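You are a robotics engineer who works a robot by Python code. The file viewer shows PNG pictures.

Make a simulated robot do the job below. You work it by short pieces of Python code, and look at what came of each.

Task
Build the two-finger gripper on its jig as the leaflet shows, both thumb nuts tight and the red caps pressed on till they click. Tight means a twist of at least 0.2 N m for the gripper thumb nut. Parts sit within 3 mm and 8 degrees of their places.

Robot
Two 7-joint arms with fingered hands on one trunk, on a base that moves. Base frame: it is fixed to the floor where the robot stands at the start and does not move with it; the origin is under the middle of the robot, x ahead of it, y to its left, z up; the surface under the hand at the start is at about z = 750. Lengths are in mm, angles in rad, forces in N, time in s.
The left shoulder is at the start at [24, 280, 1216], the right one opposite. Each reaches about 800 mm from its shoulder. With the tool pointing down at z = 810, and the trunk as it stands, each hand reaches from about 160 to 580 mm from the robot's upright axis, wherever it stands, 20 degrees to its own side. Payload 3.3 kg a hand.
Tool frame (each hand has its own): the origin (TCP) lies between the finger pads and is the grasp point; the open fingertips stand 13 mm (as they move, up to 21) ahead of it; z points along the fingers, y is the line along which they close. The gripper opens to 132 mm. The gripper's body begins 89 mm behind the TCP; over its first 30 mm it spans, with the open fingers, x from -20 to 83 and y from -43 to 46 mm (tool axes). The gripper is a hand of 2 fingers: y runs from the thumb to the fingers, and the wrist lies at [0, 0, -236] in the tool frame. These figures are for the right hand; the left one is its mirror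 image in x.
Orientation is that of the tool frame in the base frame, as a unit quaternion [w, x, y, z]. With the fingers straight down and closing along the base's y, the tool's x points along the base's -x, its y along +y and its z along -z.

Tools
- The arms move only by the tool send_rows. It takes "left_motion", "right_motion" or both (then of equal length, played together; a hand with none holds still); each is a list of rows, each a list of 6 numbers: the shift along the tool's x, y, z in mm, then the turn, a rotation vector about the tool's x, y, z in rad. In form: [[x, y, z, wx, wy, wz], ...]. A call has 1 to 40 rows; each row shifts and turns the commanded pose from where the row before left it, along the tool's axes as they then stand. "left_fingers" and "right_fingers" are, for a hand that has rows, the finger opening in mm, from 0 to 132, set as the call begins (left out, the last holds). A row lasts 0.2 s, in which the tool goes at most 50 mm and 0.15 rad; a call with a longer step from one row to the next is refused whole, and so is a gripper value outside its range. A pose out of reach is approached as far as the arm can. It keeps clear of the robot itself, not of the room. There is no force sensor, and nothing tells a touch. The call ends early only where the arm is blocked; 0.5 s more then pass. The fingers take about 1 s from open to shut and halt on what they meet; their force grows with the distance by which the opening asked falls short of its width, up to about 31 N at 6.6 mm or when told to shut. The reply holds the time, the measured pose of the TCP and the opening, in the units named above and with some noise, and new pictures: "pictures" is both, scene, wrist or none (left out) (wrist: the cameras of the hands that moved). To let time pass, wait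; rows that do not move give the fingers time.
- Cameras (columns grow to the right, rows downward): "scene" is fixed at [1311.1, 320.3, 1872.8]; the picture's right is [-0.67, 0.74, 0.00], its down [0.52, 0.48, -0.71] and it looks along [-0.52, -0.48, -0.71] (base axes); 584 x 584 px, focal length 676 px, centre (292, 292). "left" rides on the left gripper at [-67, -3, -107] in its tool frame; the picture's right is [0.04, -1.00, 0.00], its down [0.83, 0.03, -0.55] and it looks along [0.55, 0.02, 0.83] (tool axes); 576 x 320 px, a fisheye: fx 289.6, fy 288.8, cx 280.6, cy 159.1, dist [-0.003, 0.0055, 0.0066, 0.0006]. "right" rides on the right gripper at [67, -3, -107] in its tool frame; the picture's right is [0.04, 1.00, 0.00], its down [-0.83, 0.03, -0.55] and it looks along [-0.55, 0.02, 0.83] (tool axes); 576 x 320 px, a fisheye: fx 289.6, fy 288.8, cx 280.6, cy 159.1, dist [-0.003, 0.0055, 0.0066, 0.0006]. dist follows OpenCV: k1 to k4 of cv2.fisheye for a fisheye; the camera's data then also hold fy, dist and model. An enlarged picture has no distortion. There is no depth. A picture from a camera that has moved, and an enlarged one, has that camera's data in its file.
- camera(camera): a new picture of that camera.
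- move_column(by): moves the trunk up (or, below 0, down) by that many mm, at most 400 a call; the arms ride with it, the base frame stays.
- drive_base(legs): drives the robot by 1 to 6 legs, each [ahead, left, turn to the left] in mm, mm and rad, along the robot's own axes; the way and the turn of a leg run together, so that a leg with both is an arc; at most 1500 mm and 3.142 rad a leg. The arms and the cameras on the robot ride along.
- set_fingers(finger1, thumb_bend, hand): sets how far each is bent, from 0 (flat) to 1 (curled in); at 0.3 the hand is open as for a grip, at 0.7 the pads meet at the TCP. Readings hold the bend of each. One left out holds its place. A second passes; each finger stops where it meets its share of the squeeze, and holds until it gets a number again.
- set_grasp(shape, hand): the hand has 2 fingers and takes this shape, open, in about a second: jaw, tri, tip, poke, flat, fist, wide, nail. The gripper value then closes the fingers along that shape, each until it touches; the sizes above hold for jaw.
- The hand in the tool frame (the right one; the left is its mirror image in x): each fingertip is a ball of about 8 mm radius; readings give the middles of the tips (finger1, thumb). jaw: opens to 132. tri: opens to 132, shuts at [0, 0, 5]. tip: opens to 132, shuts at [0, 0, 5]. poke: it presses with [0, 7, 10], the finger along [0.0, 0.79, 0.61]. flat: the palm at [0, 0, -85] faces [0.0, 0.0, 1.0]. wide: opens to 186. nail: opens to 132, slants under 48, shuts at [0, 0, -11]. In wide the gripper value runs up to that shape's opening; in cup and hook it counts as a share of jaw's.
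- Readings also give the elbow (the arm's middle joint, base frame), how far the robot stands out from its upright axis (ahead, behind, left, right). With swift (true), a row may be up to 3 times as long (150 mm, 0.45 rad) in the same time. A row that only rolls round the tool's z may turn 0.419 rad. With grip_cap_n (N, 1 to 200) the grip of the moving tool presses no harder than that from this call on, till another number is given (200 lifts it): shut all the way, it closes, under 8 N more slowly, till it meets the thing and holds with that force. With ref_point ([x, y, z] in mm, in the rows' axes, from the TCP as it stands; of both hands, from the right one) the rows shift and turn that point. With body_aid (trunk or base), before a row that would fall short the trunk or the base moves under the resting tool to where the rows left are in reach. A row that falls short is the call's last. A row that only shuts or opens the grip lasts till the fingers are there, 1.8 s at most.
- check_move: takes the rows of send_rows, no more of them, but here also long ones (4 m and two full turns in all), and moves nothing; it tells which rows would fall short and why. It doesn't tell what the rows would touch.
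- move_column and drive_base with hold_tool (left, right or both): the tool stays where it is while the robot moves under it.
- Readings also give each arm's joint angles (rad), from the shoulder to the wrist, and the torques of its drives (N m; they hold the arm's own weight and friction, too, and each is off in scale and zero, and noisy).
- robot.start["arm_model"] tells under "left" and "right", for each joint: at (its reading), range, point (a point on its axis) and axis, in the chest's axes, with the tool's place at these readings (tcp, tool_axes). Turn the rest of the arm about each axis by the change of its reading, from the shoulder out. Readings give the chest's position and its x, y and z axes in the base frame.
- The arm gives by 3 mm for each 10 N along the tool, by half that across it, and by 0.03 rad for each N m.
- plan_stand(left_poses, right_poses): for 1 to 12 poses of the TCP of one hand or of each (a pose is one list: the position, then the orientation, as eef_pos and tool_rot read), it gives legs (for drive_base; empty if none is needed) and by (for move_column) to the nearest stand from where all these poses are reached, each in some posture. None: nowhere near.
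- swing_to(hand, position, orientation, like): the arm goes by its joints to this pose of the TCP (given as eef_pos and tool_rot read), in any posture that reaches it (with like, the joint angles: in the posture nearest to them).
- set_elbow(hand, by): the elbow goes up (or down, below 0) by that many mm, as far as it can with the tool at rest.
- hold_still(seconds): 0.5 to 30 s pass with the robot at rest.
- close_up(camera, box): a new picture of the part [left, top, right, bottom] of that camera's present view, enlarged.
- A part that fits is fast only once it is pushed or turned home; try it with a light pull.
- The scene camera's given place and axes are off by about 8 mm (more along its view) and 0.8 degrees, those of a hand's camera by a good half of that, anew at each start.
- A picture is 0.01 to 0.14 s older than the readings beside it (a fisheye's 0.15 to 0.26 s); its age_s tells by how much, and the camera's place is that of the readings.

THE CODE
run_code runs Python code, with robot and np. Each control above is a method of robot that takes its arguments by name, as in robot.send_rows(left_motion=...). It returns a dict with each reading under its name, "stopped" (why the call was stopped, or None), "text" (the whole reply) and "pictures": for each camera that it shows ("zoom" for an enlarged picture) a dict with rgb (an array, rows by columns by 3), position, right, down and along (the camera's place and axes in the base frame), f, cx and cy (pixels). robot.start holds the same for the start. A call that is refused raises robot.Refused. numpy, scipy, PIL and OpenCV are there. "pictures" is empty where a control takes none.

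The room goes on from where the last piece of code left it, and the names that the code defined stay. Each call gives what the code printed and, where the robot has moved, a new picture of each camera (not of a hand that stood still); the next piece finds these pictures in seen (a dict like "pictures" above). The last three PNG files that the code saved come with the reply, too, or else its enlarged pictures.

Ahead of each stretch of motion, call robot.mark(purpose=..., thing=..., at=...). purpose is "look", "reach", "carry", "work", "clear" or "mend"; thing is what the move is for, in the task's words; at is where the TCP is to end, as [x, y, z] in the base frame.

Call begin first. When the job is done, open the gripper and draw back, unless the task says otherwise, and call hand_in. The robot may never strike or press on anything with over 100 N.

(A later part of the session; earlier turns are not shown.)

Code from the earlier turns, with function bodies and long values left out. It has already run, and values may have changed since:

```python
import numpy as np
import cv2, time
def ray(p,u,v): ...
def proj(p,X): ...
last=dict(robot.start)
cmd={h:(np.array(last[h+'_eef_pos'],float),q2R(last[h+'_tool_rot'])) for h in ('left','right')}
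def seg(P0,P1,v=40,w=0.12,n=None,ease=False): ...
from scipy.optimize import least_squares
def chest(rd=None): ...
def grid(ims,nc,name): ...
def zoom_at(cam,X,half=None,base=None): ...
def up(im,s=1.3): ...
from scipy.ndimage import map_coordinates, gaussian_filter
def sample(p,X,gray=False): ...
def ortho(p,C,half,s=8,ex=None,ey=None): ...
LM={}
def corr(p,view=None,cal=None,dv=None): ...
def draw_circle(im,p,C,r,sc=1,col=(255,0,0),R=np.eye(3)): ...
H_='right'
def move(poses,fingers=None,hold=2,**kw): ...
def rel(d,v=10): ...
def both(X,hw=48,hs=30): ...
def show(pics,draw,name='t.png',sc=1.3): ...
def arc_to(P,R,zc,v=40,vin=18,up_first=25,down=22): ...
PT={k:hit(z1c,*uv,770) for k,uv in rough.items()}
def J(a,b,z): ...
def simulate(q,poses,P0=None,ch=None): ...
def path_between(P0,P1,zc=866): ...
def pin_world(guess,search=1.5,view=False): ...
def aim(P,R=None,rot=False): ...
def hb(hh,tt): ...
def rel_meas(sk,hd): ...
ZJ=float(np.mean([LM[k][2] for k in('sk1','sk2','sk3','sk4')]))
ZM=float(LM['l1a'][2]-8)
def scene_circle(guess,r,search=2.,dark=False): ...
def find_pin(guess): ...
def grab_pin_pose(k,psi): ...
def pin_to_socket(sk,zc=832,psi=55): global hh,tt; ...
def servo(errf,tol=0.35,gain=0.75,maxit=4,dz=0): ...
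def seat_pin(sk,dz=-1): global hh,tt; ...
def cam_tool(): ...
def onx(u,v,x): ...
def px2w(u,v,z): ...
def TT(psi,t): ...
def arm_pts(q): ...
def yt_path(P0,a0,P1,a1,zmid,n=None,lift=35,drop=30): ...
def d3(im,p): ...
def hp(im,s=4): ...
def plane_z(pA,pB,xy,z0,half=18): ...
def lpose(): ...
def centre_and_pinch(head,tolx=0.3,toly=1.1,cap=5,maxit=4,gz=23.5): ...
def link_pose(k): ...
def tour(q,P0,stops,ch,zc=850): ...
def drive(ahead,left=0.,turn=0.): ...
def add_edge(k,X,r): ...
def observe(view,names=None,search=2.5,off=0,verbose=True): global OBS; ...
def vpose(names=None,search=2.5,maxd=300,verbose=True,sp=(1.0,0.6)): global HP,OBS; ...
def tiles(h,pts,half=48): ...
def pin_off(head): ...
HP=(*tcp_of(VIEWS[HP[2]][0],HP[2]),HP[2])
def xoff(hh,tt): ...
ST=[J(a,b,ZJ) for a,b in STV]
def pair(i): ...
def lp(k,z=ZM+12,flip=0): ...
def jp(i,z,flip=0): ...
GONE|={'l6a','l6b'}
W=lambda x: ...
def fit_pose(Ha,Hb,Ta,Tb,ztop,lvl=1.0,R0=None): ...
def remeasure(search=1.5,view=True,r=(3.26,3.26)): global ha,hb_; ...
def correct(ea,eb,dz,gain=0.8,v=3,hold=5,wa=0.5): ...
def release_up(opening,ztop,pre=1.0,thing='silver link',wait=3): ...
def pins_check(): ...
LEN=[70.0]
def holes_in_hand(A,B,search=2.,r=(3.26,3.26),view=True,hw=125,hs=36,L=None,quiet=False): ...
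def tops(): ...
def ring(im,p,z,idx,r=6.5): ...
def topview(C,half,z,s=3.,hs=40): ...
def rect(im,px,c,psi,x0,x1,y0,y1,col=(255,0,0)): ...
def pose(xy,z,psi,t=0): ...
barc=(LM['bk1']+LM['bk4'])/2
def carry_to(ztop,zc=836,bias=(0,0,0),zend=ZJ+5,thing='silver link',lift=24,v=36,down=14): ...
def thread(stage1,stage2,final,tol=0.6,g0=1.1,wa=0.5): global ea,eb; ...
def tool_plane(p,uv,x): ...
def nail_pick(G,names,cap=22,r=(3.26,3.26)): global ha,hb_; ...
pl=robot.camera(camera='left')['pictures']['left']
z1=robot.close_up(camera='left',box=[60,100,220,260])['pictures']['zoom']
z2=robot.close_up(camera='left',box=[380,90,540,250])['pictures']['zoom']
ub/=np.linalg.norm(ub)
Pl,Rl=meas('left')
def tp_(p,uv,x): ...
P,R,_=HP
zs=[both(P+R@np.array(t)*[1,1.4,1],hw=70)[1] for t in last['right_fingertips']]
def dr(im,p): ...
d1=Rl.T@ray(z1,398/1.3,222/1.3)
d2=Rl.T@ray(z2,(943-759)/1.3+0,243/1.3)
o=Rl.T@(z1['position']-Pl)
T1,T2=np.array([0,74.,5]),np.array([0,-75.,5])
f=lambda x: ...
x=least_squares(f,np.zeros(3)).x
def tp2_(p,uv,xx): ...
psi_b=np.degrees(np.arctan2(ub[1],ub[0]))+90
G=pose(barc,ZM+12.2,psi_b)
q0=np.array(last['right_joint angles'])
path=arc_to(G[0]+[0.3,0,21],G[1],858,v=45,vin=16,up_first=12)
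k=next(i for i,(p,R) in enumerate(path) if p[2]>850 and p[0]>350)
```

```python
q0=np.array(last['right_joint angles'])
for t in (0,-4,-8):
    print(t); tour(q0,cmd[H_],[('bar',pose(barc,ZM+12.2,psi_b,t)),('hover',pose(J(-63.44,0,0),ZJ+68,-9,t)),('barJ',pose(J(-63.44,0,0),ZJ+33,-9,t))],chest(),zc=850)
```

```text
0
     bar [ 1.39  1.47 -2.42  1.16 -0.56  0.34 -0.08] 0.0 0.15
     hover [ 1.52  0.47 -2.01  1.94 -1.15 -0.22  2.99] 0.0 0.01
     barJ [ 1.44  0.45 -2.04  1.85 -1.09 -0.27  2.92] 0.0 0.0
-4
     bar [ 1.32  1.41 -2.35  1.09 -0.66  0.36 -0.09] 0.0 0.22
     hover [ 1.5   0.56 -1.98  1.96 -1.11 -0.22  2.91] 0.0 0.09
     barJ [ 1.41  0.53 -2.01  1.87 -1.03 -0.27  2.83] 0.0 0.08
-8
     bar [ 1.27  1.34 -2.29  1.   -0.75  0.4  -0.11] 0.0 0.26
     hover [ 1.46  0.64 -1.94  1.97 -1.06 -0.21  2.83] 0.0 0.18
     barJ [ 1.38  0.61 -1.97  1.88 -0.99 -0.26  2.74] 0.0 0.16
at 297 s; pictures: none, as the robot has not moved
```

```python
Rg=TT(psi_b,-5); G=(np.r_[barc[:2],ZM+7.4]-Rg@[0,0,5.],Rg)
off=HP[0]-cmd[H_][0]; off[2]=0.4; off[:2]*=0.7
move(seg(cmd[H_],(G[0]-off,Rg),v=5.5),hold=2)
move([cmd[H_]],fingers=100,hold=5,grip_cap_n=12); GONE|={'bk1','bk2','bk3','bk4'}
vpose(); print(last['right_fingertips'],last['right_opening'])
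LEN[0]=104.4
ha,hb_=holes_in_hand(LM['bk1'],LM['bk4'],search=3.,hw=158,hs=46); Rpick=HP[1].copy(); print(W(ha),W(hb_))
```

```text
t 298.2 open 131.9 q [ 1.27  1.42 -2.26  1.1  -0.7   0.33 -0.12] read-cmd [ 1.57 -1.13 -0.3 ]
t 299.5 open 120.6 q [ 1.27  1.42 -2.26  1.09 -0.7   0.34 -0.12] read-cmd [-0.03 -1.03  0.2 ]
R97 nB:0.04 bl3:0.03 bl4:0.00 l1a:0.03 l1b:0.07 gA2:0.03 l2b:0.04 gB1:0.05 gB2:0.02 | P [ 740.7  -323.45  776.01] P-cmd [0.17 0.02 1.21] rot [ 0.14 -0.11  0.22]
[[0.3, 67.6, 5.4], [0.0, -66.8, 5.1]] 120.6
  fit all cost 0.7 [0.65, 1.0, 0.74, 1.0] in hand [-0.27 52.68  0.55] [ -0.01 -51.73   1.35]
[ 689.2  -312.35  775.36] [ 791.29 -334.25  774.74]
at 300 s; pictures: scene, right, t.png
```

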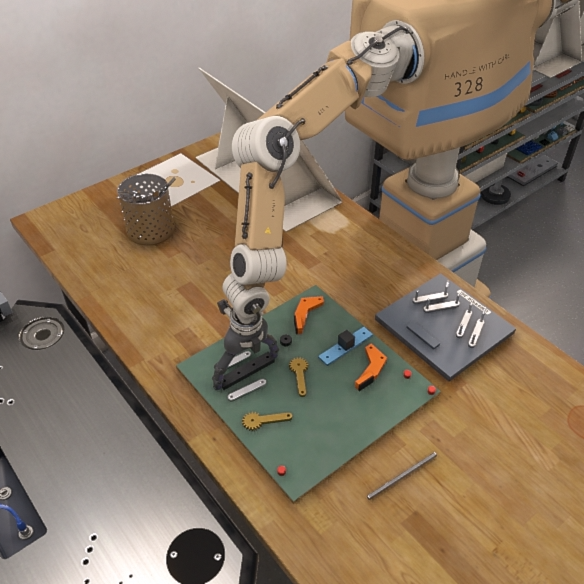

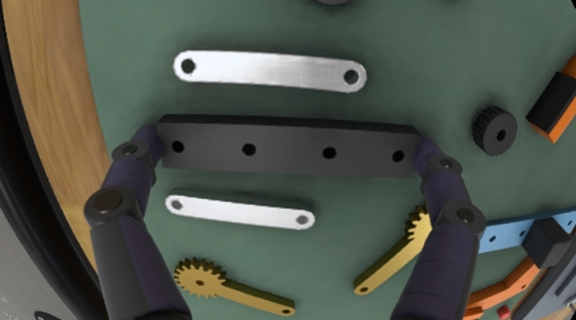

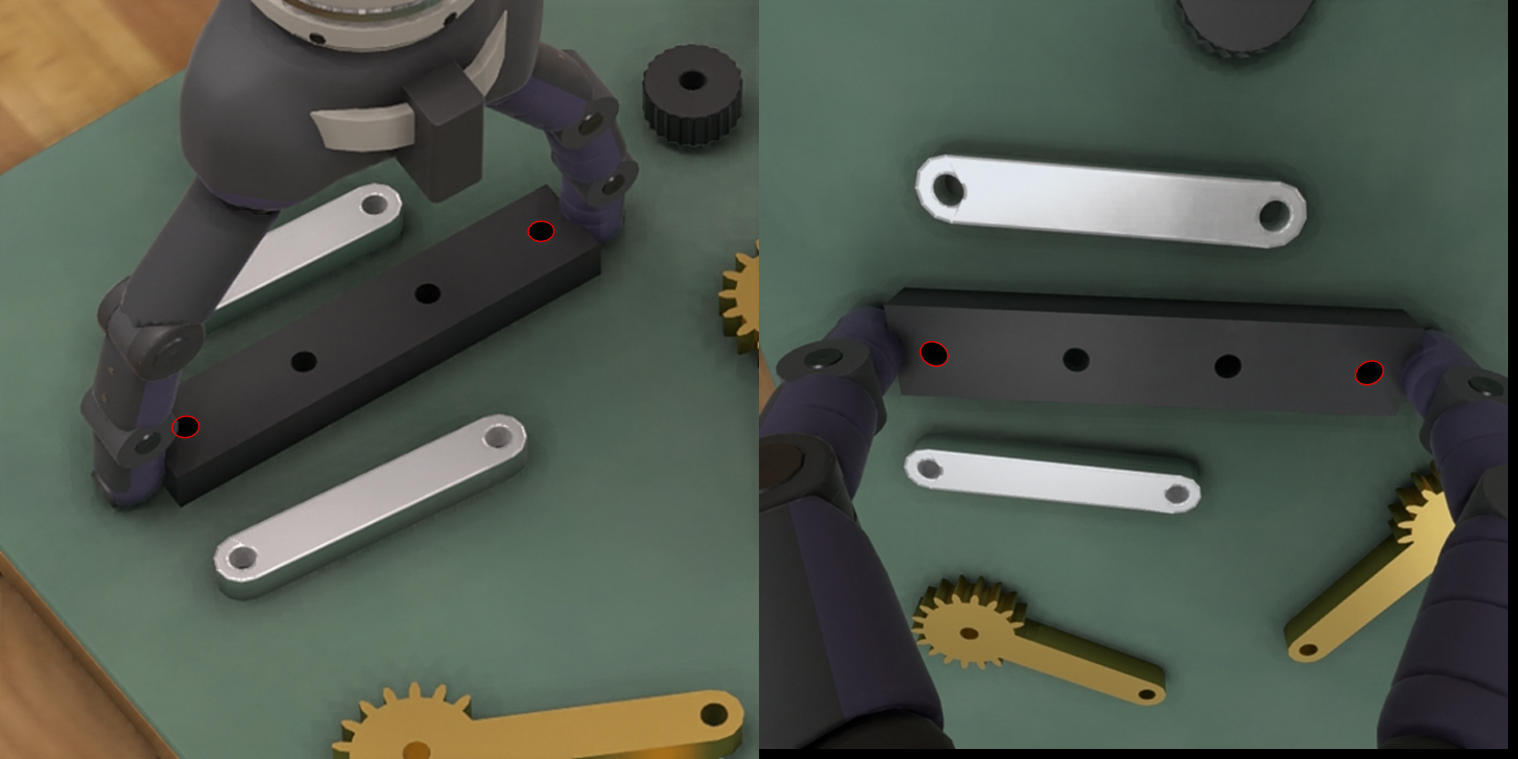

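```python
def bar_roll(hw=12.0,cam=1,at=0.):
    A,B=W(ha),W(hb_); u=(A-B)/np.linalg.norm(A-B); v=np.cross(u,[0,0,1.]); v/=np.linalg.norm(v); c=(A+B)/2+at*u
    p=both(c,hw=60)[cam]; out=[]
    for sg in(1,-1):
        xs=np.arange(-2.2,2.2,.02); X=c+(sg*hw+xs)[:,None,None]*v+np.arange(-9,9,.5)[None,:,None]*u
        g=np.sqrt(sample(p,X)+10).mean(1); d=np.linalg.norm(np.gradient(gaussian_filter(g,(5,0)),axis=0),axis=1); x=sg*hw+xs[d.argmax()]
        r_=c+x*v-p['position']; out.append((sg*hw-x)*r_[2]/(r_@v))
    return np.degrees((out[0]-out[1])/(2*hw)),np.round(out,2),v
print(bar_roll())
Ta,Tb=ST[3],ST[0]
robot.mark(purpose='carry',thing='black bar',at=[float(x) for x in J(-63.44,0,ZJ+33)])
move(rel([0,0,32],v=8),hold=4); vpose(); ha,hb_=holes_in_hand(W(ha),W(hb_),search=3.,hw=158,hs=46); print(bar_roll(),last['right_opening'])
```

```text
(np.float64(0.2318765140726077), array([ 0. , -0.1]), array([ 0.21,  0.98, -0.  ]))
t 301.2 open 120.1 q [ 1.41  1.51 -2.19  1.16 -0.9   0.26 -0.22] read-cmd [ 0.47  0.57 -1.5 ]
R98 nB:0.03 bl3:0.05 l1a:0.03 l1b:0.10 gA1:0.02 gA2:0.03 l2a:0.16 gB1:0.06 gB2:0.02 | P [ 740.78 -322.43  806.01] P-cmd [ 0.25  1.04 -0.79] rot [ 0.13 -0.03  0.18]
  fit all cost 1.5 [0.54, 1.0, 0.74, 1.0] in hand [-0.33 52.34  0.83] [  0.02 -52.08   1.75]
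(np.float64(-0.07739709453921895), array([-0.03,  0.  ]), array([ 0.21,  0.98, -0.  ])) 120.1
at 301 s; pictures: scene, right, t.png
```

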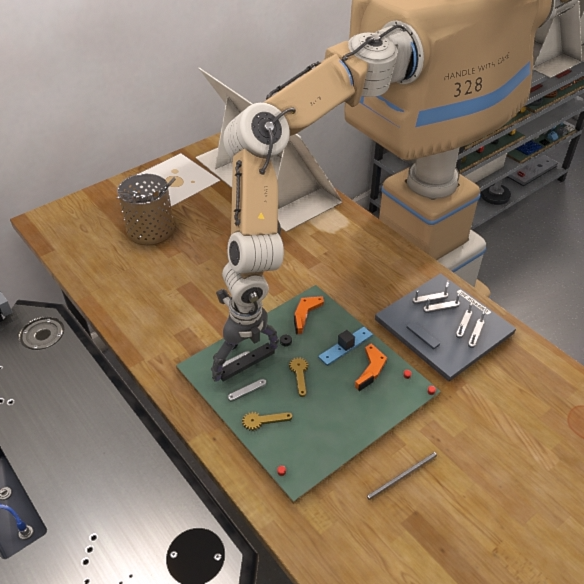

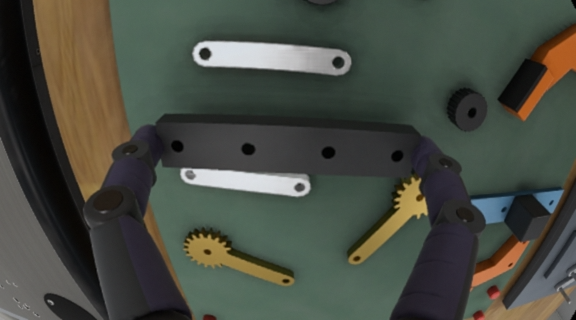

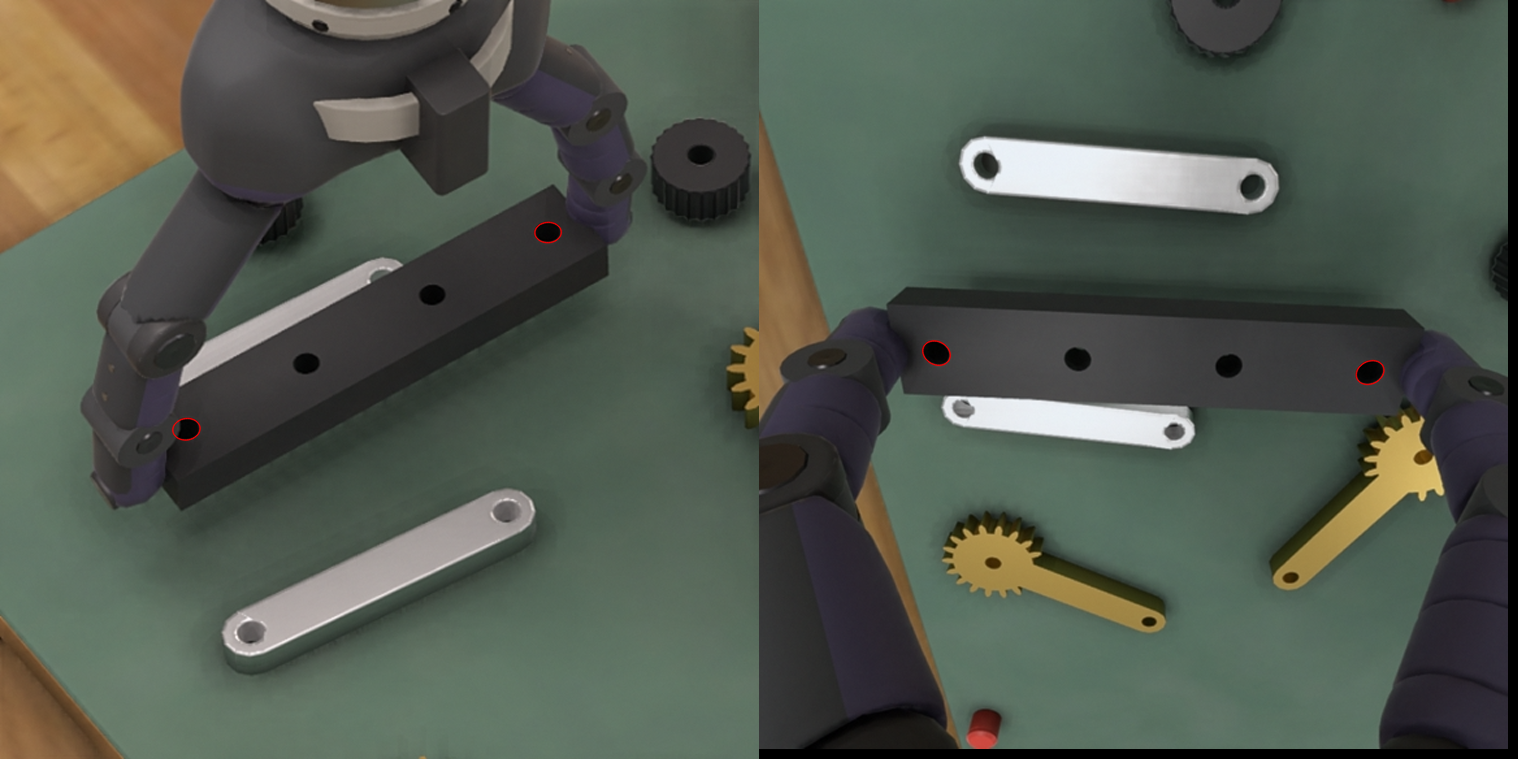

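```python
P_,R_=fit_pose(ha,hb_,Ta,Tb,ZJ+67,R0=HP[1]); print(P_,R_)
path=arc_to(P_+[0.6,0.2,0],R_,853,v=36,vin=14,up_first=10,down=10)
o,w,mm=simulate(np.array(last['right_joint angles']),path); print(len(path),o[-1],round(w,2),round(mm,2)); assert w<1
move(path,hold=7)
def remeasure(search=1.5,view=True,r=(3.26,3.26),hw=125,hs=36):
    global ha,hb_
    vpose(); ha,hb_=holes_in_hand(W(ha),W(hb_),search=search,view=view,r=r,hw=hw if LEN[0]<100 else 158,hs=hs if LEN[0]<100 else 46)
    ea,eb=W(ha)-Ta,W(hb_)-Tb; print('  err a',ea[:2],'b',eb[:2],'tops over jig %.1f %.1f'%(W(ha)[2]-ZJ,W(hb_)[2]-ZJ)); return ea,eb
ea,eb=remeasure(search=3.); print(bar_roll(),bar_roll(cam=0))
```

```text
[298.66 -89.5  839.2 ] [[-0.98  0.15 -0.09]
 [ 0.15  0.99  0.  ]
 [ 0.08 -0.01 -1.  ]]
17 [ 1.45  0.58 -1.9   1.95 -1.15 -0.22  2.87] 0.0 0.13
t 306.1 open 119.8 q [ 1.42  0.6  -1.85  1.98 -1.2  -0.25  2.89] read-cmd [ 0.84 -1.9  -0.9 ]
R99 ts4:0.12 tp1:0.03 tp2:0.06 tp3:0.06 tp4:0.06 | P [299.95 -90.   839.19] P-cmd [ 0.69 -0.69 -0.01] rot [-0.01 -0.29 -0.09]
  fit all cost 7.9 [0.4, 1.0, 0.56, 1.0] in hand [-0.63 52.23  1.09] [ -0.33 -52.18   1.93]
  err a [ 1.65 -0.65] b [ 1.53 -0.64] tops over jig 66.7 66.7
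(np.float64(0.2286780705254551), array([ 0. , -0.1]), array([ 0.99, -0.16,  0.  ])) (np.float64(-0.27575085239682773), array([-0.25, -0.13]), array([ 0.99, -0.16,  0.  ]))
at 306 s; pictures: scene, right, t.png
```

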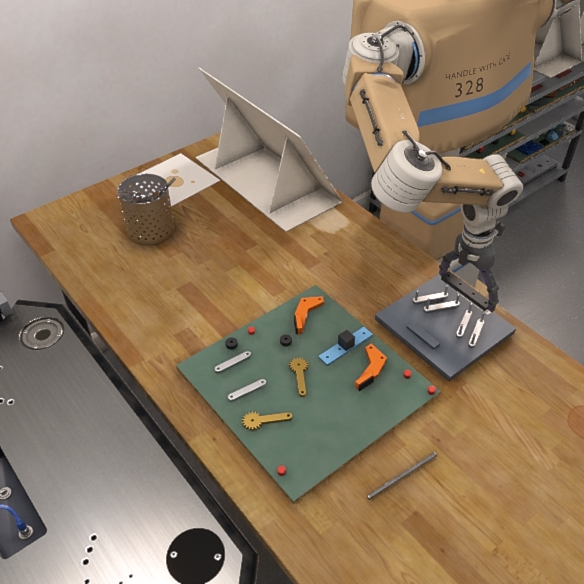

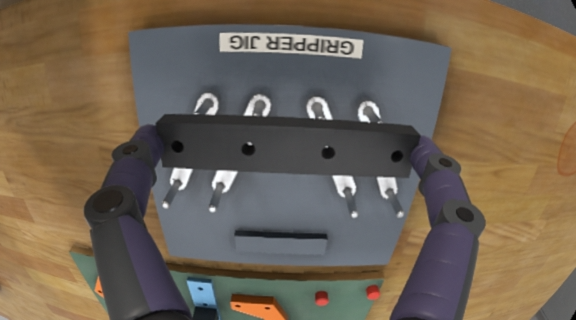

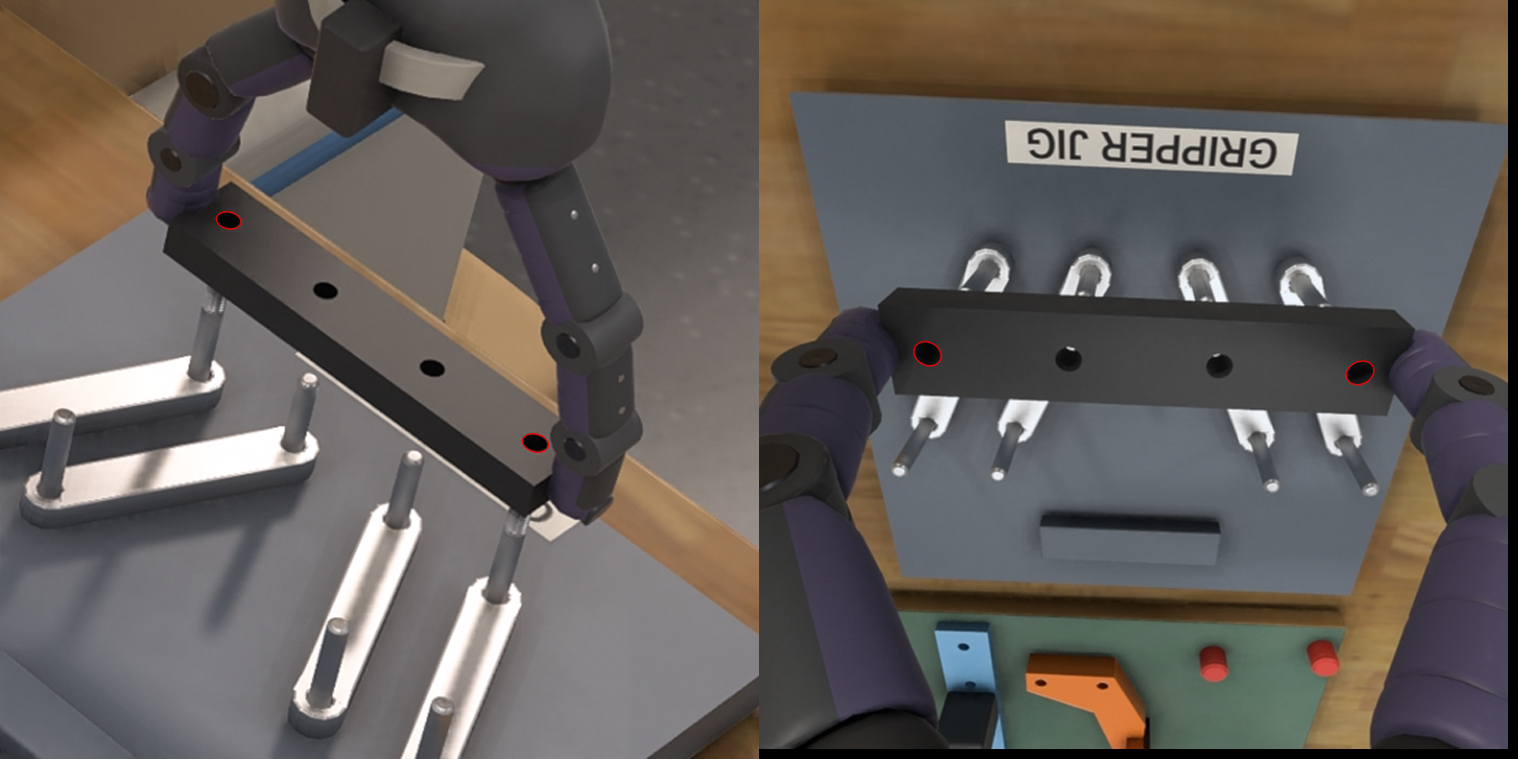

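```python
GONE|={'ts1','ts2','ts3','ts4'}
vpose.__defaults__=(None,2.5,430,True,(1.0,0.6))
ea,eb=remeasure(search=1.5,view=False)
for i,a in enumerate((52.2,18.2,-18.2,-52.2)):
    X=(W(ha)+W(hb_))/2+(W(ha)-W(hb_))*a/104.4; C,fr=scene_circle(X,3.26,1.2,dark=True); print(a,C-X,fr)
```

```text
R100 fA1:0.07 bl1:0.08 fB2:0.02 fB1:0.05 tp1:0.06 tp2:0.07 tp3:0.04 tp4:0.03 | P [300.09 -90.09 839.15] P-cmd [ 0.83 -0.78 -0.05] rot [ 0.02 -0.21 -0.08]
  fit all cost 1.4 [0.47, 1.0, 0.54, 1.0] in hand [-0.48 52.25  0.89] [ -0.27 -52.13   1.83]
  err a [ 1.64 -0.7 ] b [ 1.63 -0.68] tops over jig 66.9 66.8
52.2 [0.22 0.06 0.  ] 1.0
18.2 [0.18 0.04 0.  ] 1.0
-18.2 [0.12 0.03 0.  ] 1.0
-52.2 [0.07 0.01 0.  ] 1.0
at 306 s; pictures: 2110_zoom.png, 2111_zoom.png, 2112_zoom.png
```

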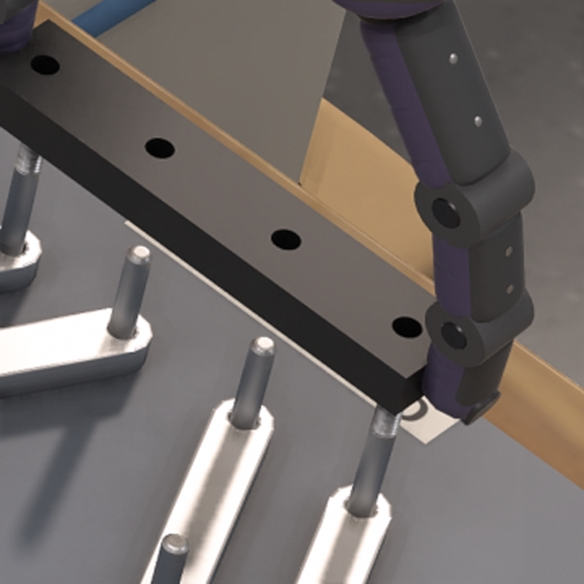

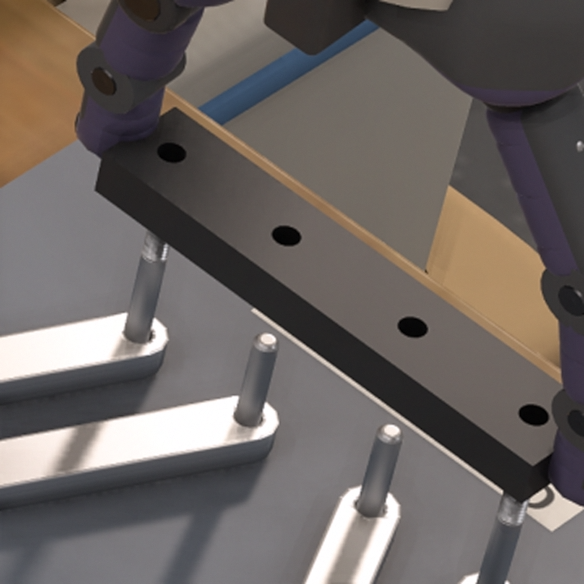

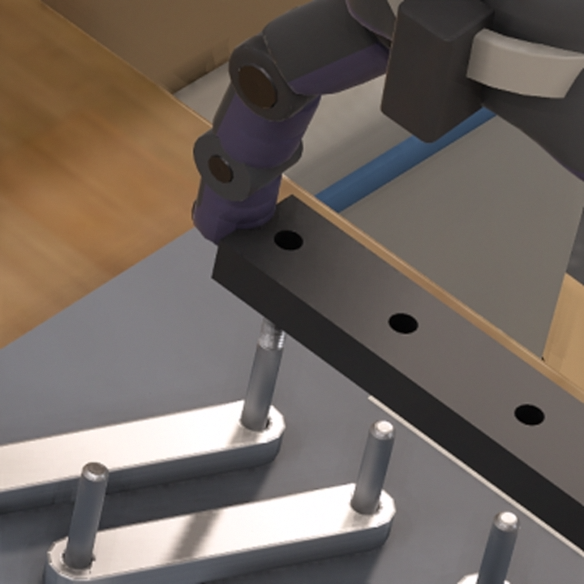

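```python
thread(63.6,50,None,g0=0.85,tol=0.45); print(bar_roll())
```

```text
t 307.8 open 119.8 q [ 1.41  0.59 -1.85  1.97 -1.19 -0.25  2.89] read-cmd [-0.77 -0.08 -0.34]
R101 bl1:0.01 fB2:0.03 fB1:0.02 tp1:0.05 tp2:0.07 tp3:0.02 tp4:0.06 | P [296.96 -88.45 836.36] P-cmd [-0.91  0.27  0.42] rot [ 0.01 -0.21 -0.1 ]
  fit all cost 0.9 [0.43, 0.96, 0.46, 1.0] in hand [-0.55 52.29  0.96] [ -0.28 -52.11   1.9 ]
  err a [-1.41  0.97] b [-1.5   0.98] tops over jig 64.0 63.9
t 309.1 open 118.3 q [ 1.41  0.59 -1.85  1.97 -1.19 -0.26  2.88] read-cmd [ 1.59  0.15 -0.44]
R102 fA1:0.32 bl1:0.09 fB2:0.04 fB1:0.05 tp1:0.06 tp2:0.11 tp3:0.05 tp4:0.04 | P [298.64 -89.79 836.76] P-cmd [-0.18 -0.44  1.12] rot [ 0.05 -0.19 -0.12]
  fit all cost 4.6 [0.43, 0.97, 0.51, 0.89] in hand [-0.58 51.17  0.87] [ -0.35 -53.26   1.24]
  err a [ 0.12 -1.48] b [ 0.13 -1.52] tops over jig 64.6 65.0
t 310.4 open 118.3 q [ 1.41  0.59 -1.85  1.97 -1.19 -0.26  2.88] read-cmd [ 0.57 -0.02  0.16]
R103 fA1:0.14 bl1:0.06 fB2:0.03 fB1:0.04 tp1:0.08 tp2:0.07 tp3:0.04 tp4:0.01 | P [298.27 -88.78 835.99] P-cmd [-0.46 -0.4   0.65] rot [ 0.03 -0.23 -0.11]
  fit all cost 2.6 [0.58, 0.94, 0.54, 0.93] in hand [-0.64 51.17  0.95] [ -0.3  -53.26   1.21]
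  err a [-0.19 -0.47] b [-0.27 -0.49] tops over jig 63.7 64.2
t 313.1 open 118.3 q [ 1.37  0.59 -1.86  1.92 -1.16 -0.28  2.84] read-cmd [ 0.56 -1.26 -0.06]
R104 fA1:0.02 fA2:0.03 bl1:0.02 tp1:0.07 tp2:0.05 tp3:0.01 tp4:0.02 | P [298.82 -88.17 821.95] P-cmd [-0.02 -0.03  0.59] rot [ 0.04 -0.24 -0.12]
  fit all cost 0.3 [0.68, 0.81, 0.54, 0.89] in hand [-0.56 51.16  0.92] [ -0.35 -53.25   1.24]
  err a [0.28 0.14] b [0.34 0.12] tops over jig 49.7 50.2
(np.float64(0.1141092012902289), array([ 0.  , -0.05]), array([ 0.99, -0.16,  0.  ]))
at 313 s; pictures: scene, right, t.png
```

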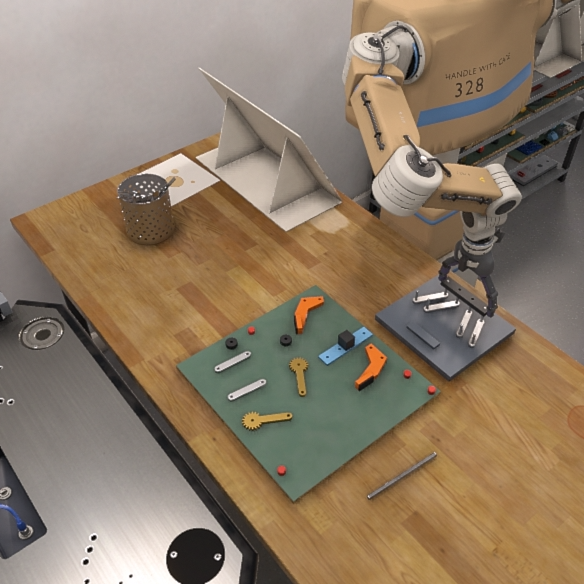

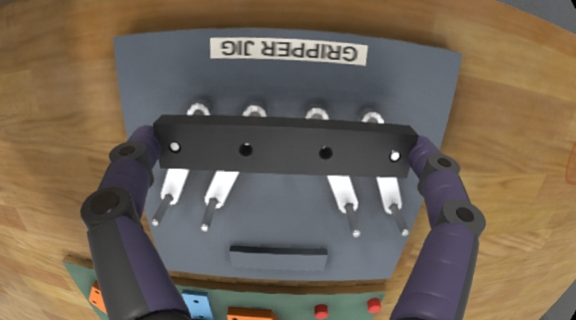

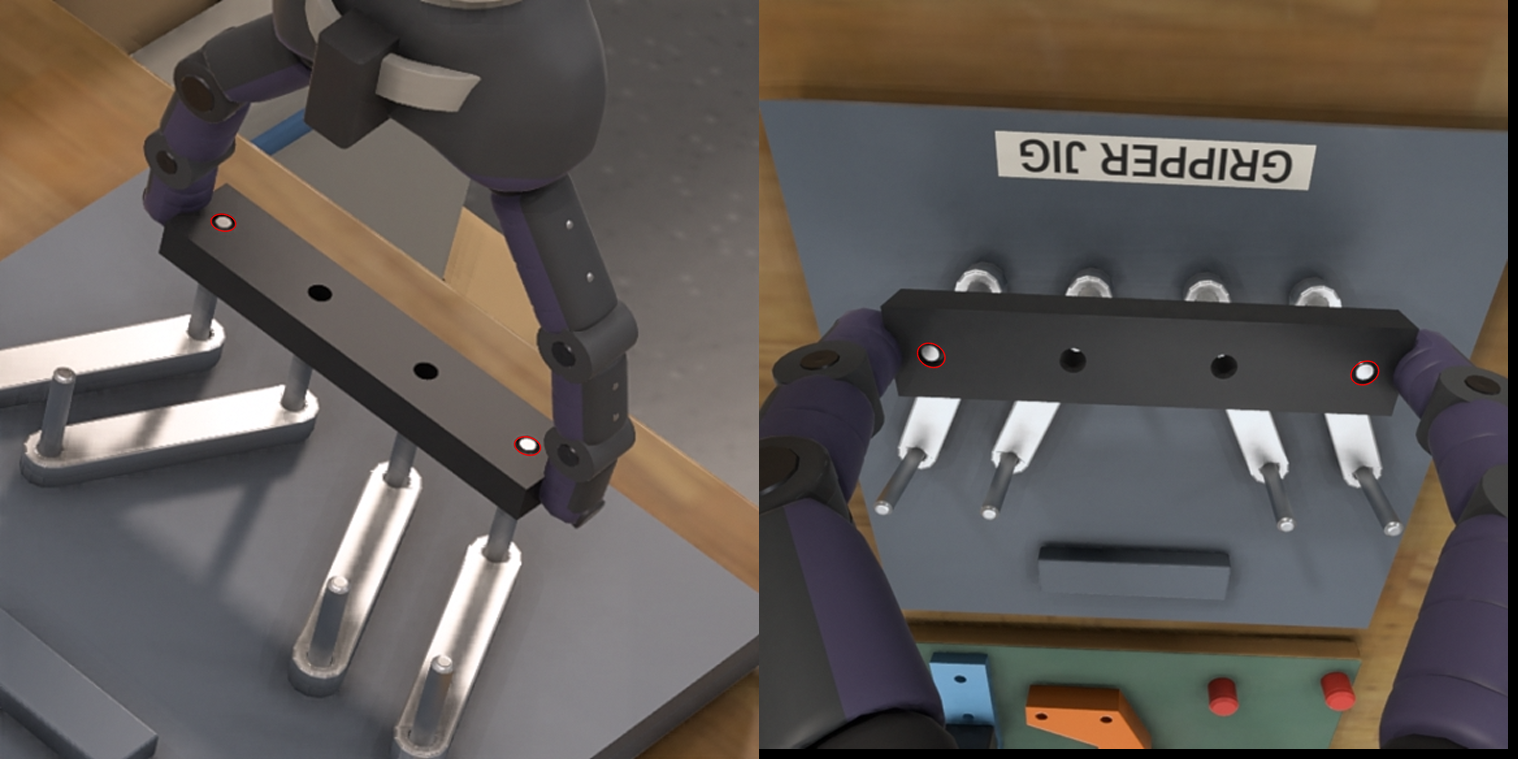

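```python
P,R,_=HP
zs=[both(P+R@np.array([0,s_*62.,-18]),hw=62)[1] for s_ in(1,-1)]+[both(P+R@np.array([0,s_*60.,-12]),hs=20)[0] for s_ in(1,-1)]
def dr(im,p):
    for s_,h in((1,ha),(-1,hb_)):
        for dz in (10,15,20,25,30):
            X=W(h)+[0,0,dz]+R@np.array([0,s_*3.,0]); u,v=proj(p,X)
            if abs(u)<900 and abs(v)<900: cv2.circle(im,(int(u*1.3),int(v*1.3)),3,(255,255,0) if dz!=20 else (255,0,0),-1)
show(zs,dr)
```

```text
at 313 s; pictures: t.png
```

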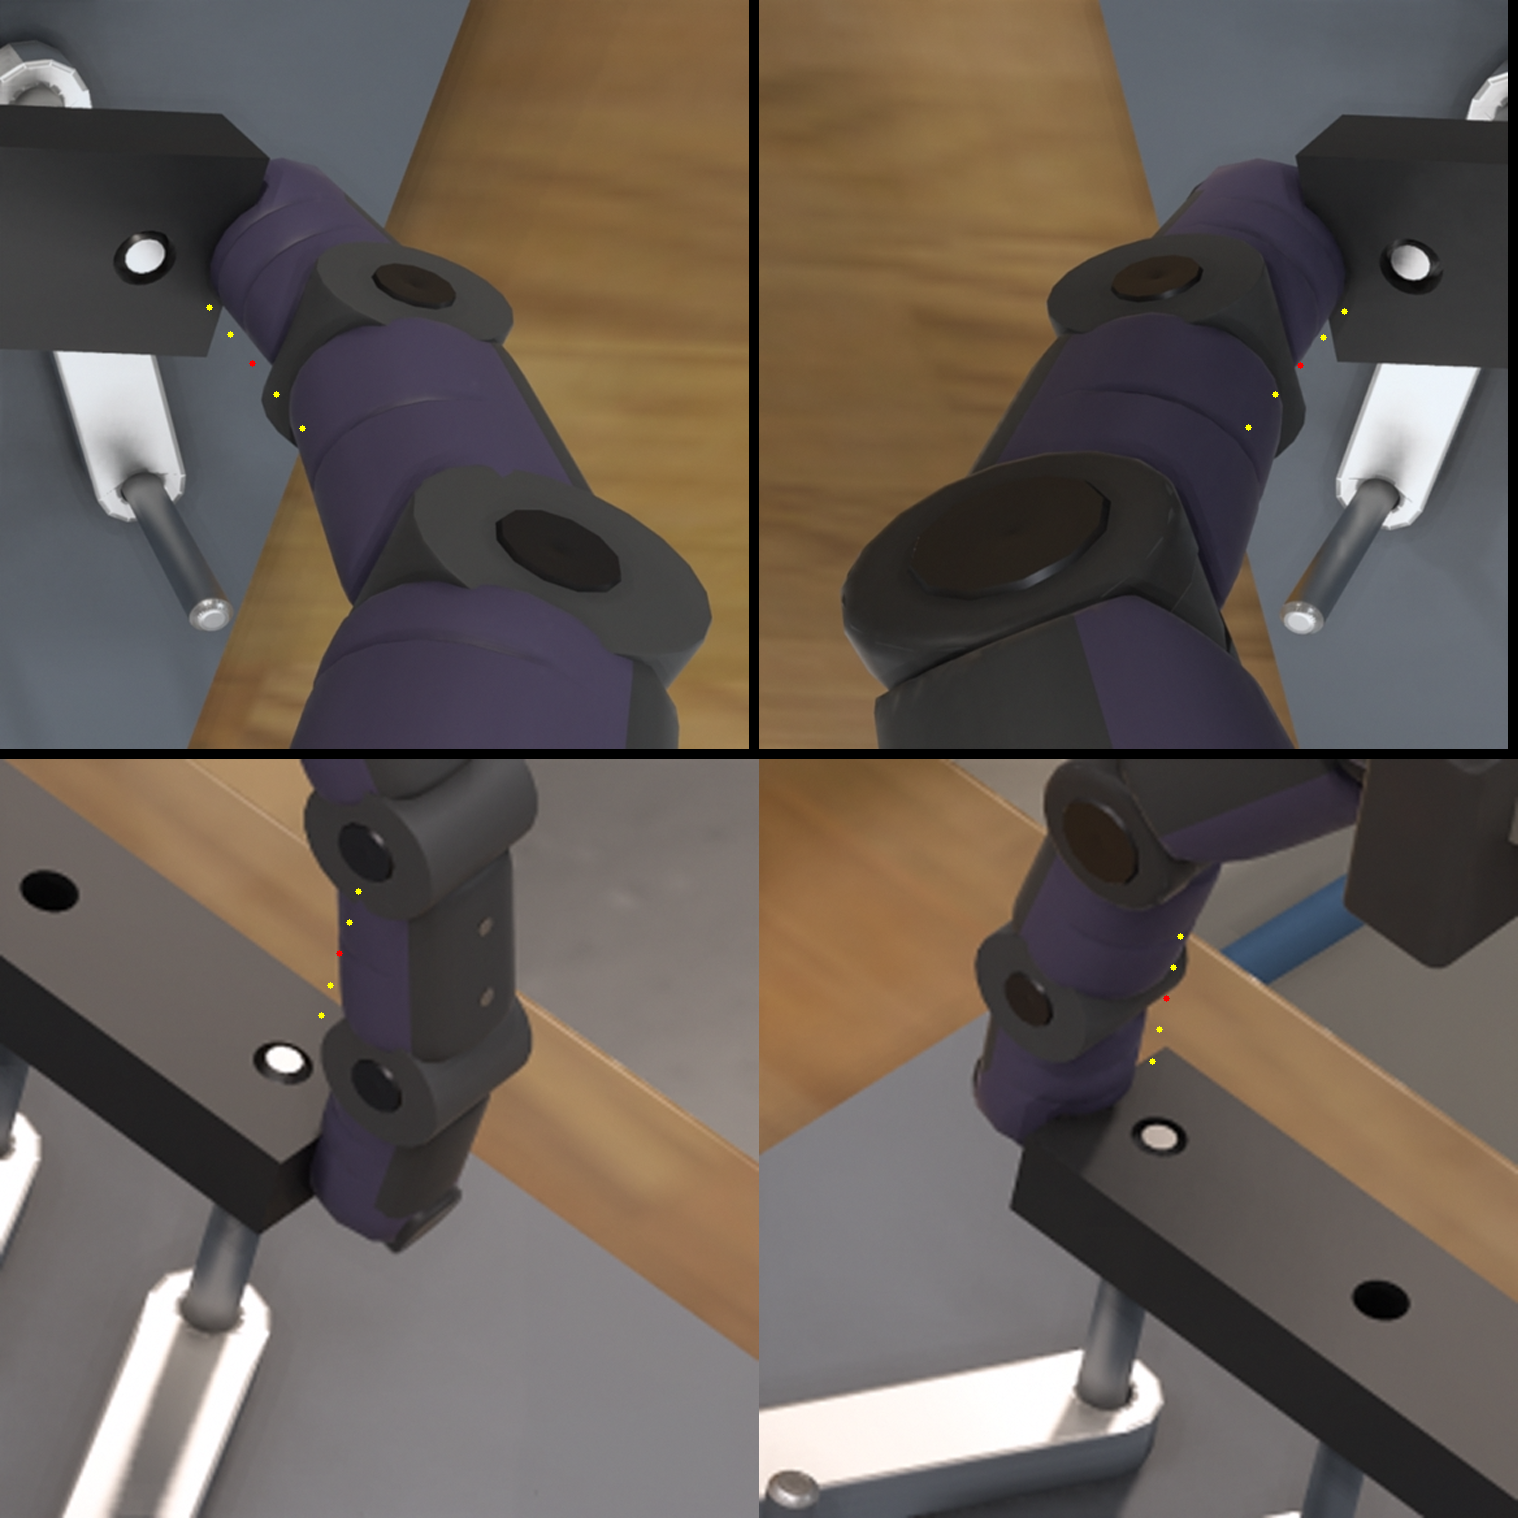

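```python
correct(ea,eb,27.3-np.mean(tops()),gain=0.3,v=2.5,hold=4); vpose(); P,R,_=HP; print('bar top by hand pose',np.mean(tops()))
show(both((W(ha)+W(hb_))/2,hw=158,hs=46),lambda im,p:[draw_circle(im,p,W(h),3.26,1.3) for h in(ha,hb_)]); print(bar_roll())
```

```text
t 316.0 open 118.3 q [ 1.32  0.57 -1.88  1.86 -1.12 -0.3   2.78] read-cmd [0.65 0.38 1.08]
R105 fA1:0.01 fA2:0.02 tp2:0.04 tp3:0.02 | P [298.57 -87.87 800.07] P-cmd [-0.18  0.3   1.35] rot [ 0.03 -0.25 -0.11]
bar top by hand pose 28.057458239174252
(np.float64(0.0762161874960042), array([0.03, 0.  ]), array([ 0.99, -0.16,  0.  ]))
at 316 s; pictures: scene, right, t.png
```

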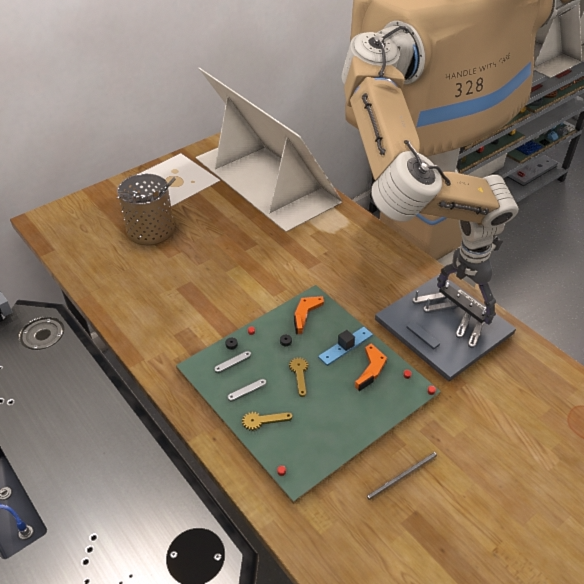

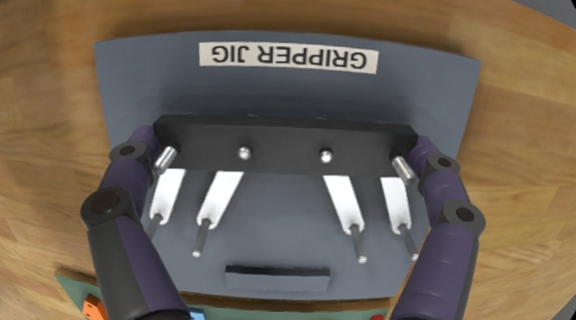

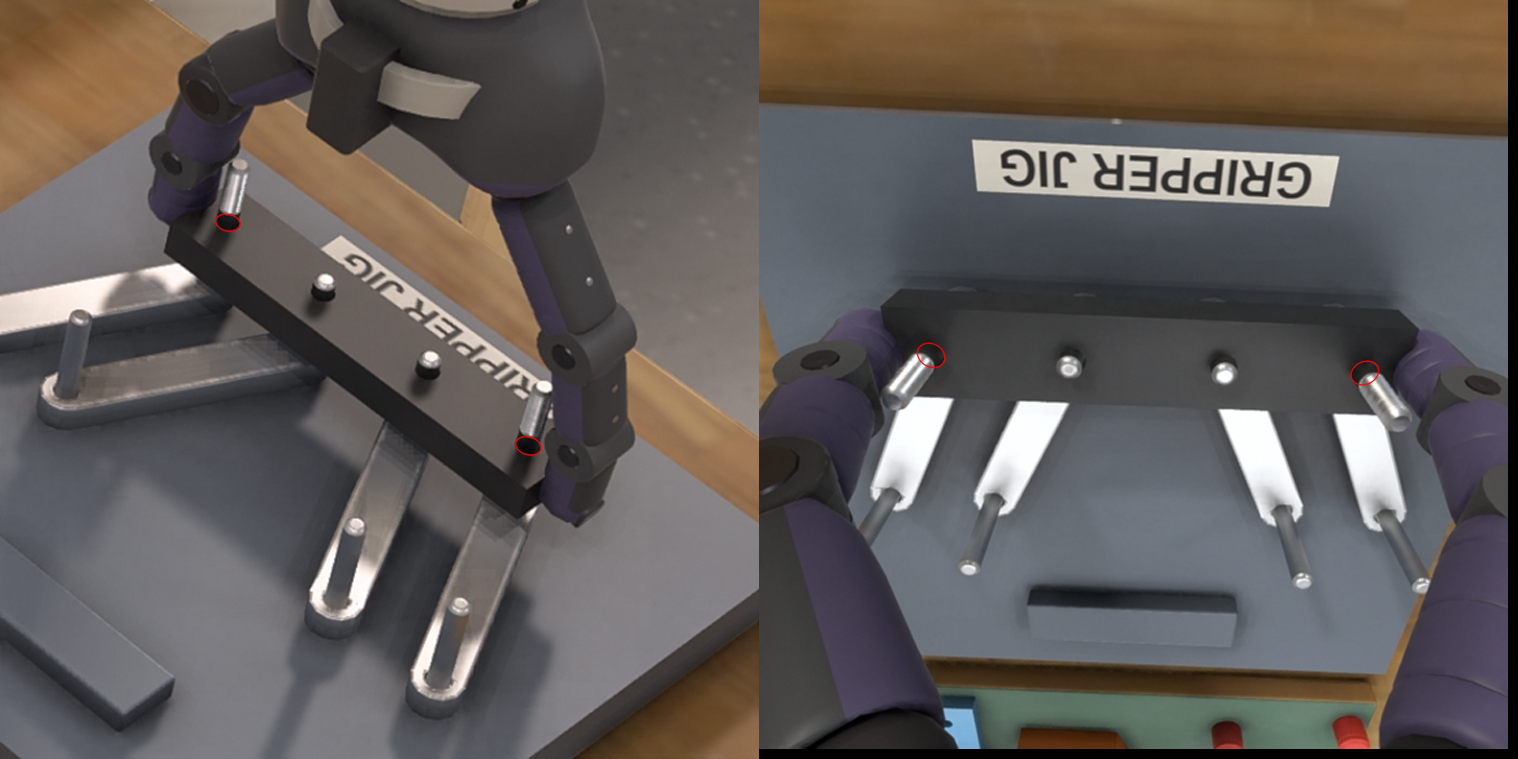

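```python
release_up(132,846,pre=0.,thing='black bar'); GONE-={'ts1','ts2','ts3','ts4'}; LEN[0]=70.
pj=corr(zoom_at('scene',J(-63,0,ZJ+20),40)); im0=up(pj['rgb'],1.3).copy()
cs=[J(-63.44+a,b,ZJ+20) for a,b in((12,62),(12,-62),(-12,-62),(-12,62))]
cv2.polylines(im0,[np.array([np.array(proj(pj,c))*1.3 for c in cs]).round().astype(np.int32)],True,(255,0,0),1)
ims=[im0]; FF={}
for k in 'AB':
    i_,o_=LM['f%s1'%k],LM['f%s2'%k]; e1=(o_-i_); e1[2]=0; e1/=np.linalg.norm(e1); e2=np.cross([0,0,1.],e1)
    if e2@(PT['fing'+k]-i_)<0 and k=='B': e2=-e2
    if k=='A' and e2@(np.array([580,-320,775])-i_)<0: e2=-e2
    FF[k]=(i_,e1,e2); print(k,'e1',np.degrees(np.arctan2(e1[1],e1[0])),'e2',np.degrees(np.arctan2(e2[1],e2[0])),'hand',np.cross(e1,e2)[2])
    p=corr(zoom_at('scene',i_+e2*35+e1*5,40)); ob=ortho(p,i_+e2*40+e1*5,(54,63),s=6,ex=e1,ey=-e2).copy()
    for a in range(-40,60,10):
        for b in range(-20,101,10):
            cv2.circle(ob,(int((a-5+54)*6),int((63+40-b)*6)),2,(255,255,0) if a and b else (0,255,255),-1)
    ims.append(ob)
grid(ims,2,'t.png')
```

```text
t 318.5 open 131.1 q [ 1.44  0.6  -1.84  1.99 -1.21 -0.23  2.91] read-cmd [ 0.85 -1.42  0.3 ]
A e1 138.7412428697017 e2 48.74124286970171 hand -1.0
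B e1 -99.85599577779166 e2 -9.855995777791655 hand 1.0000000000000002
at 319 s; pictures: scene, right, t.png
```

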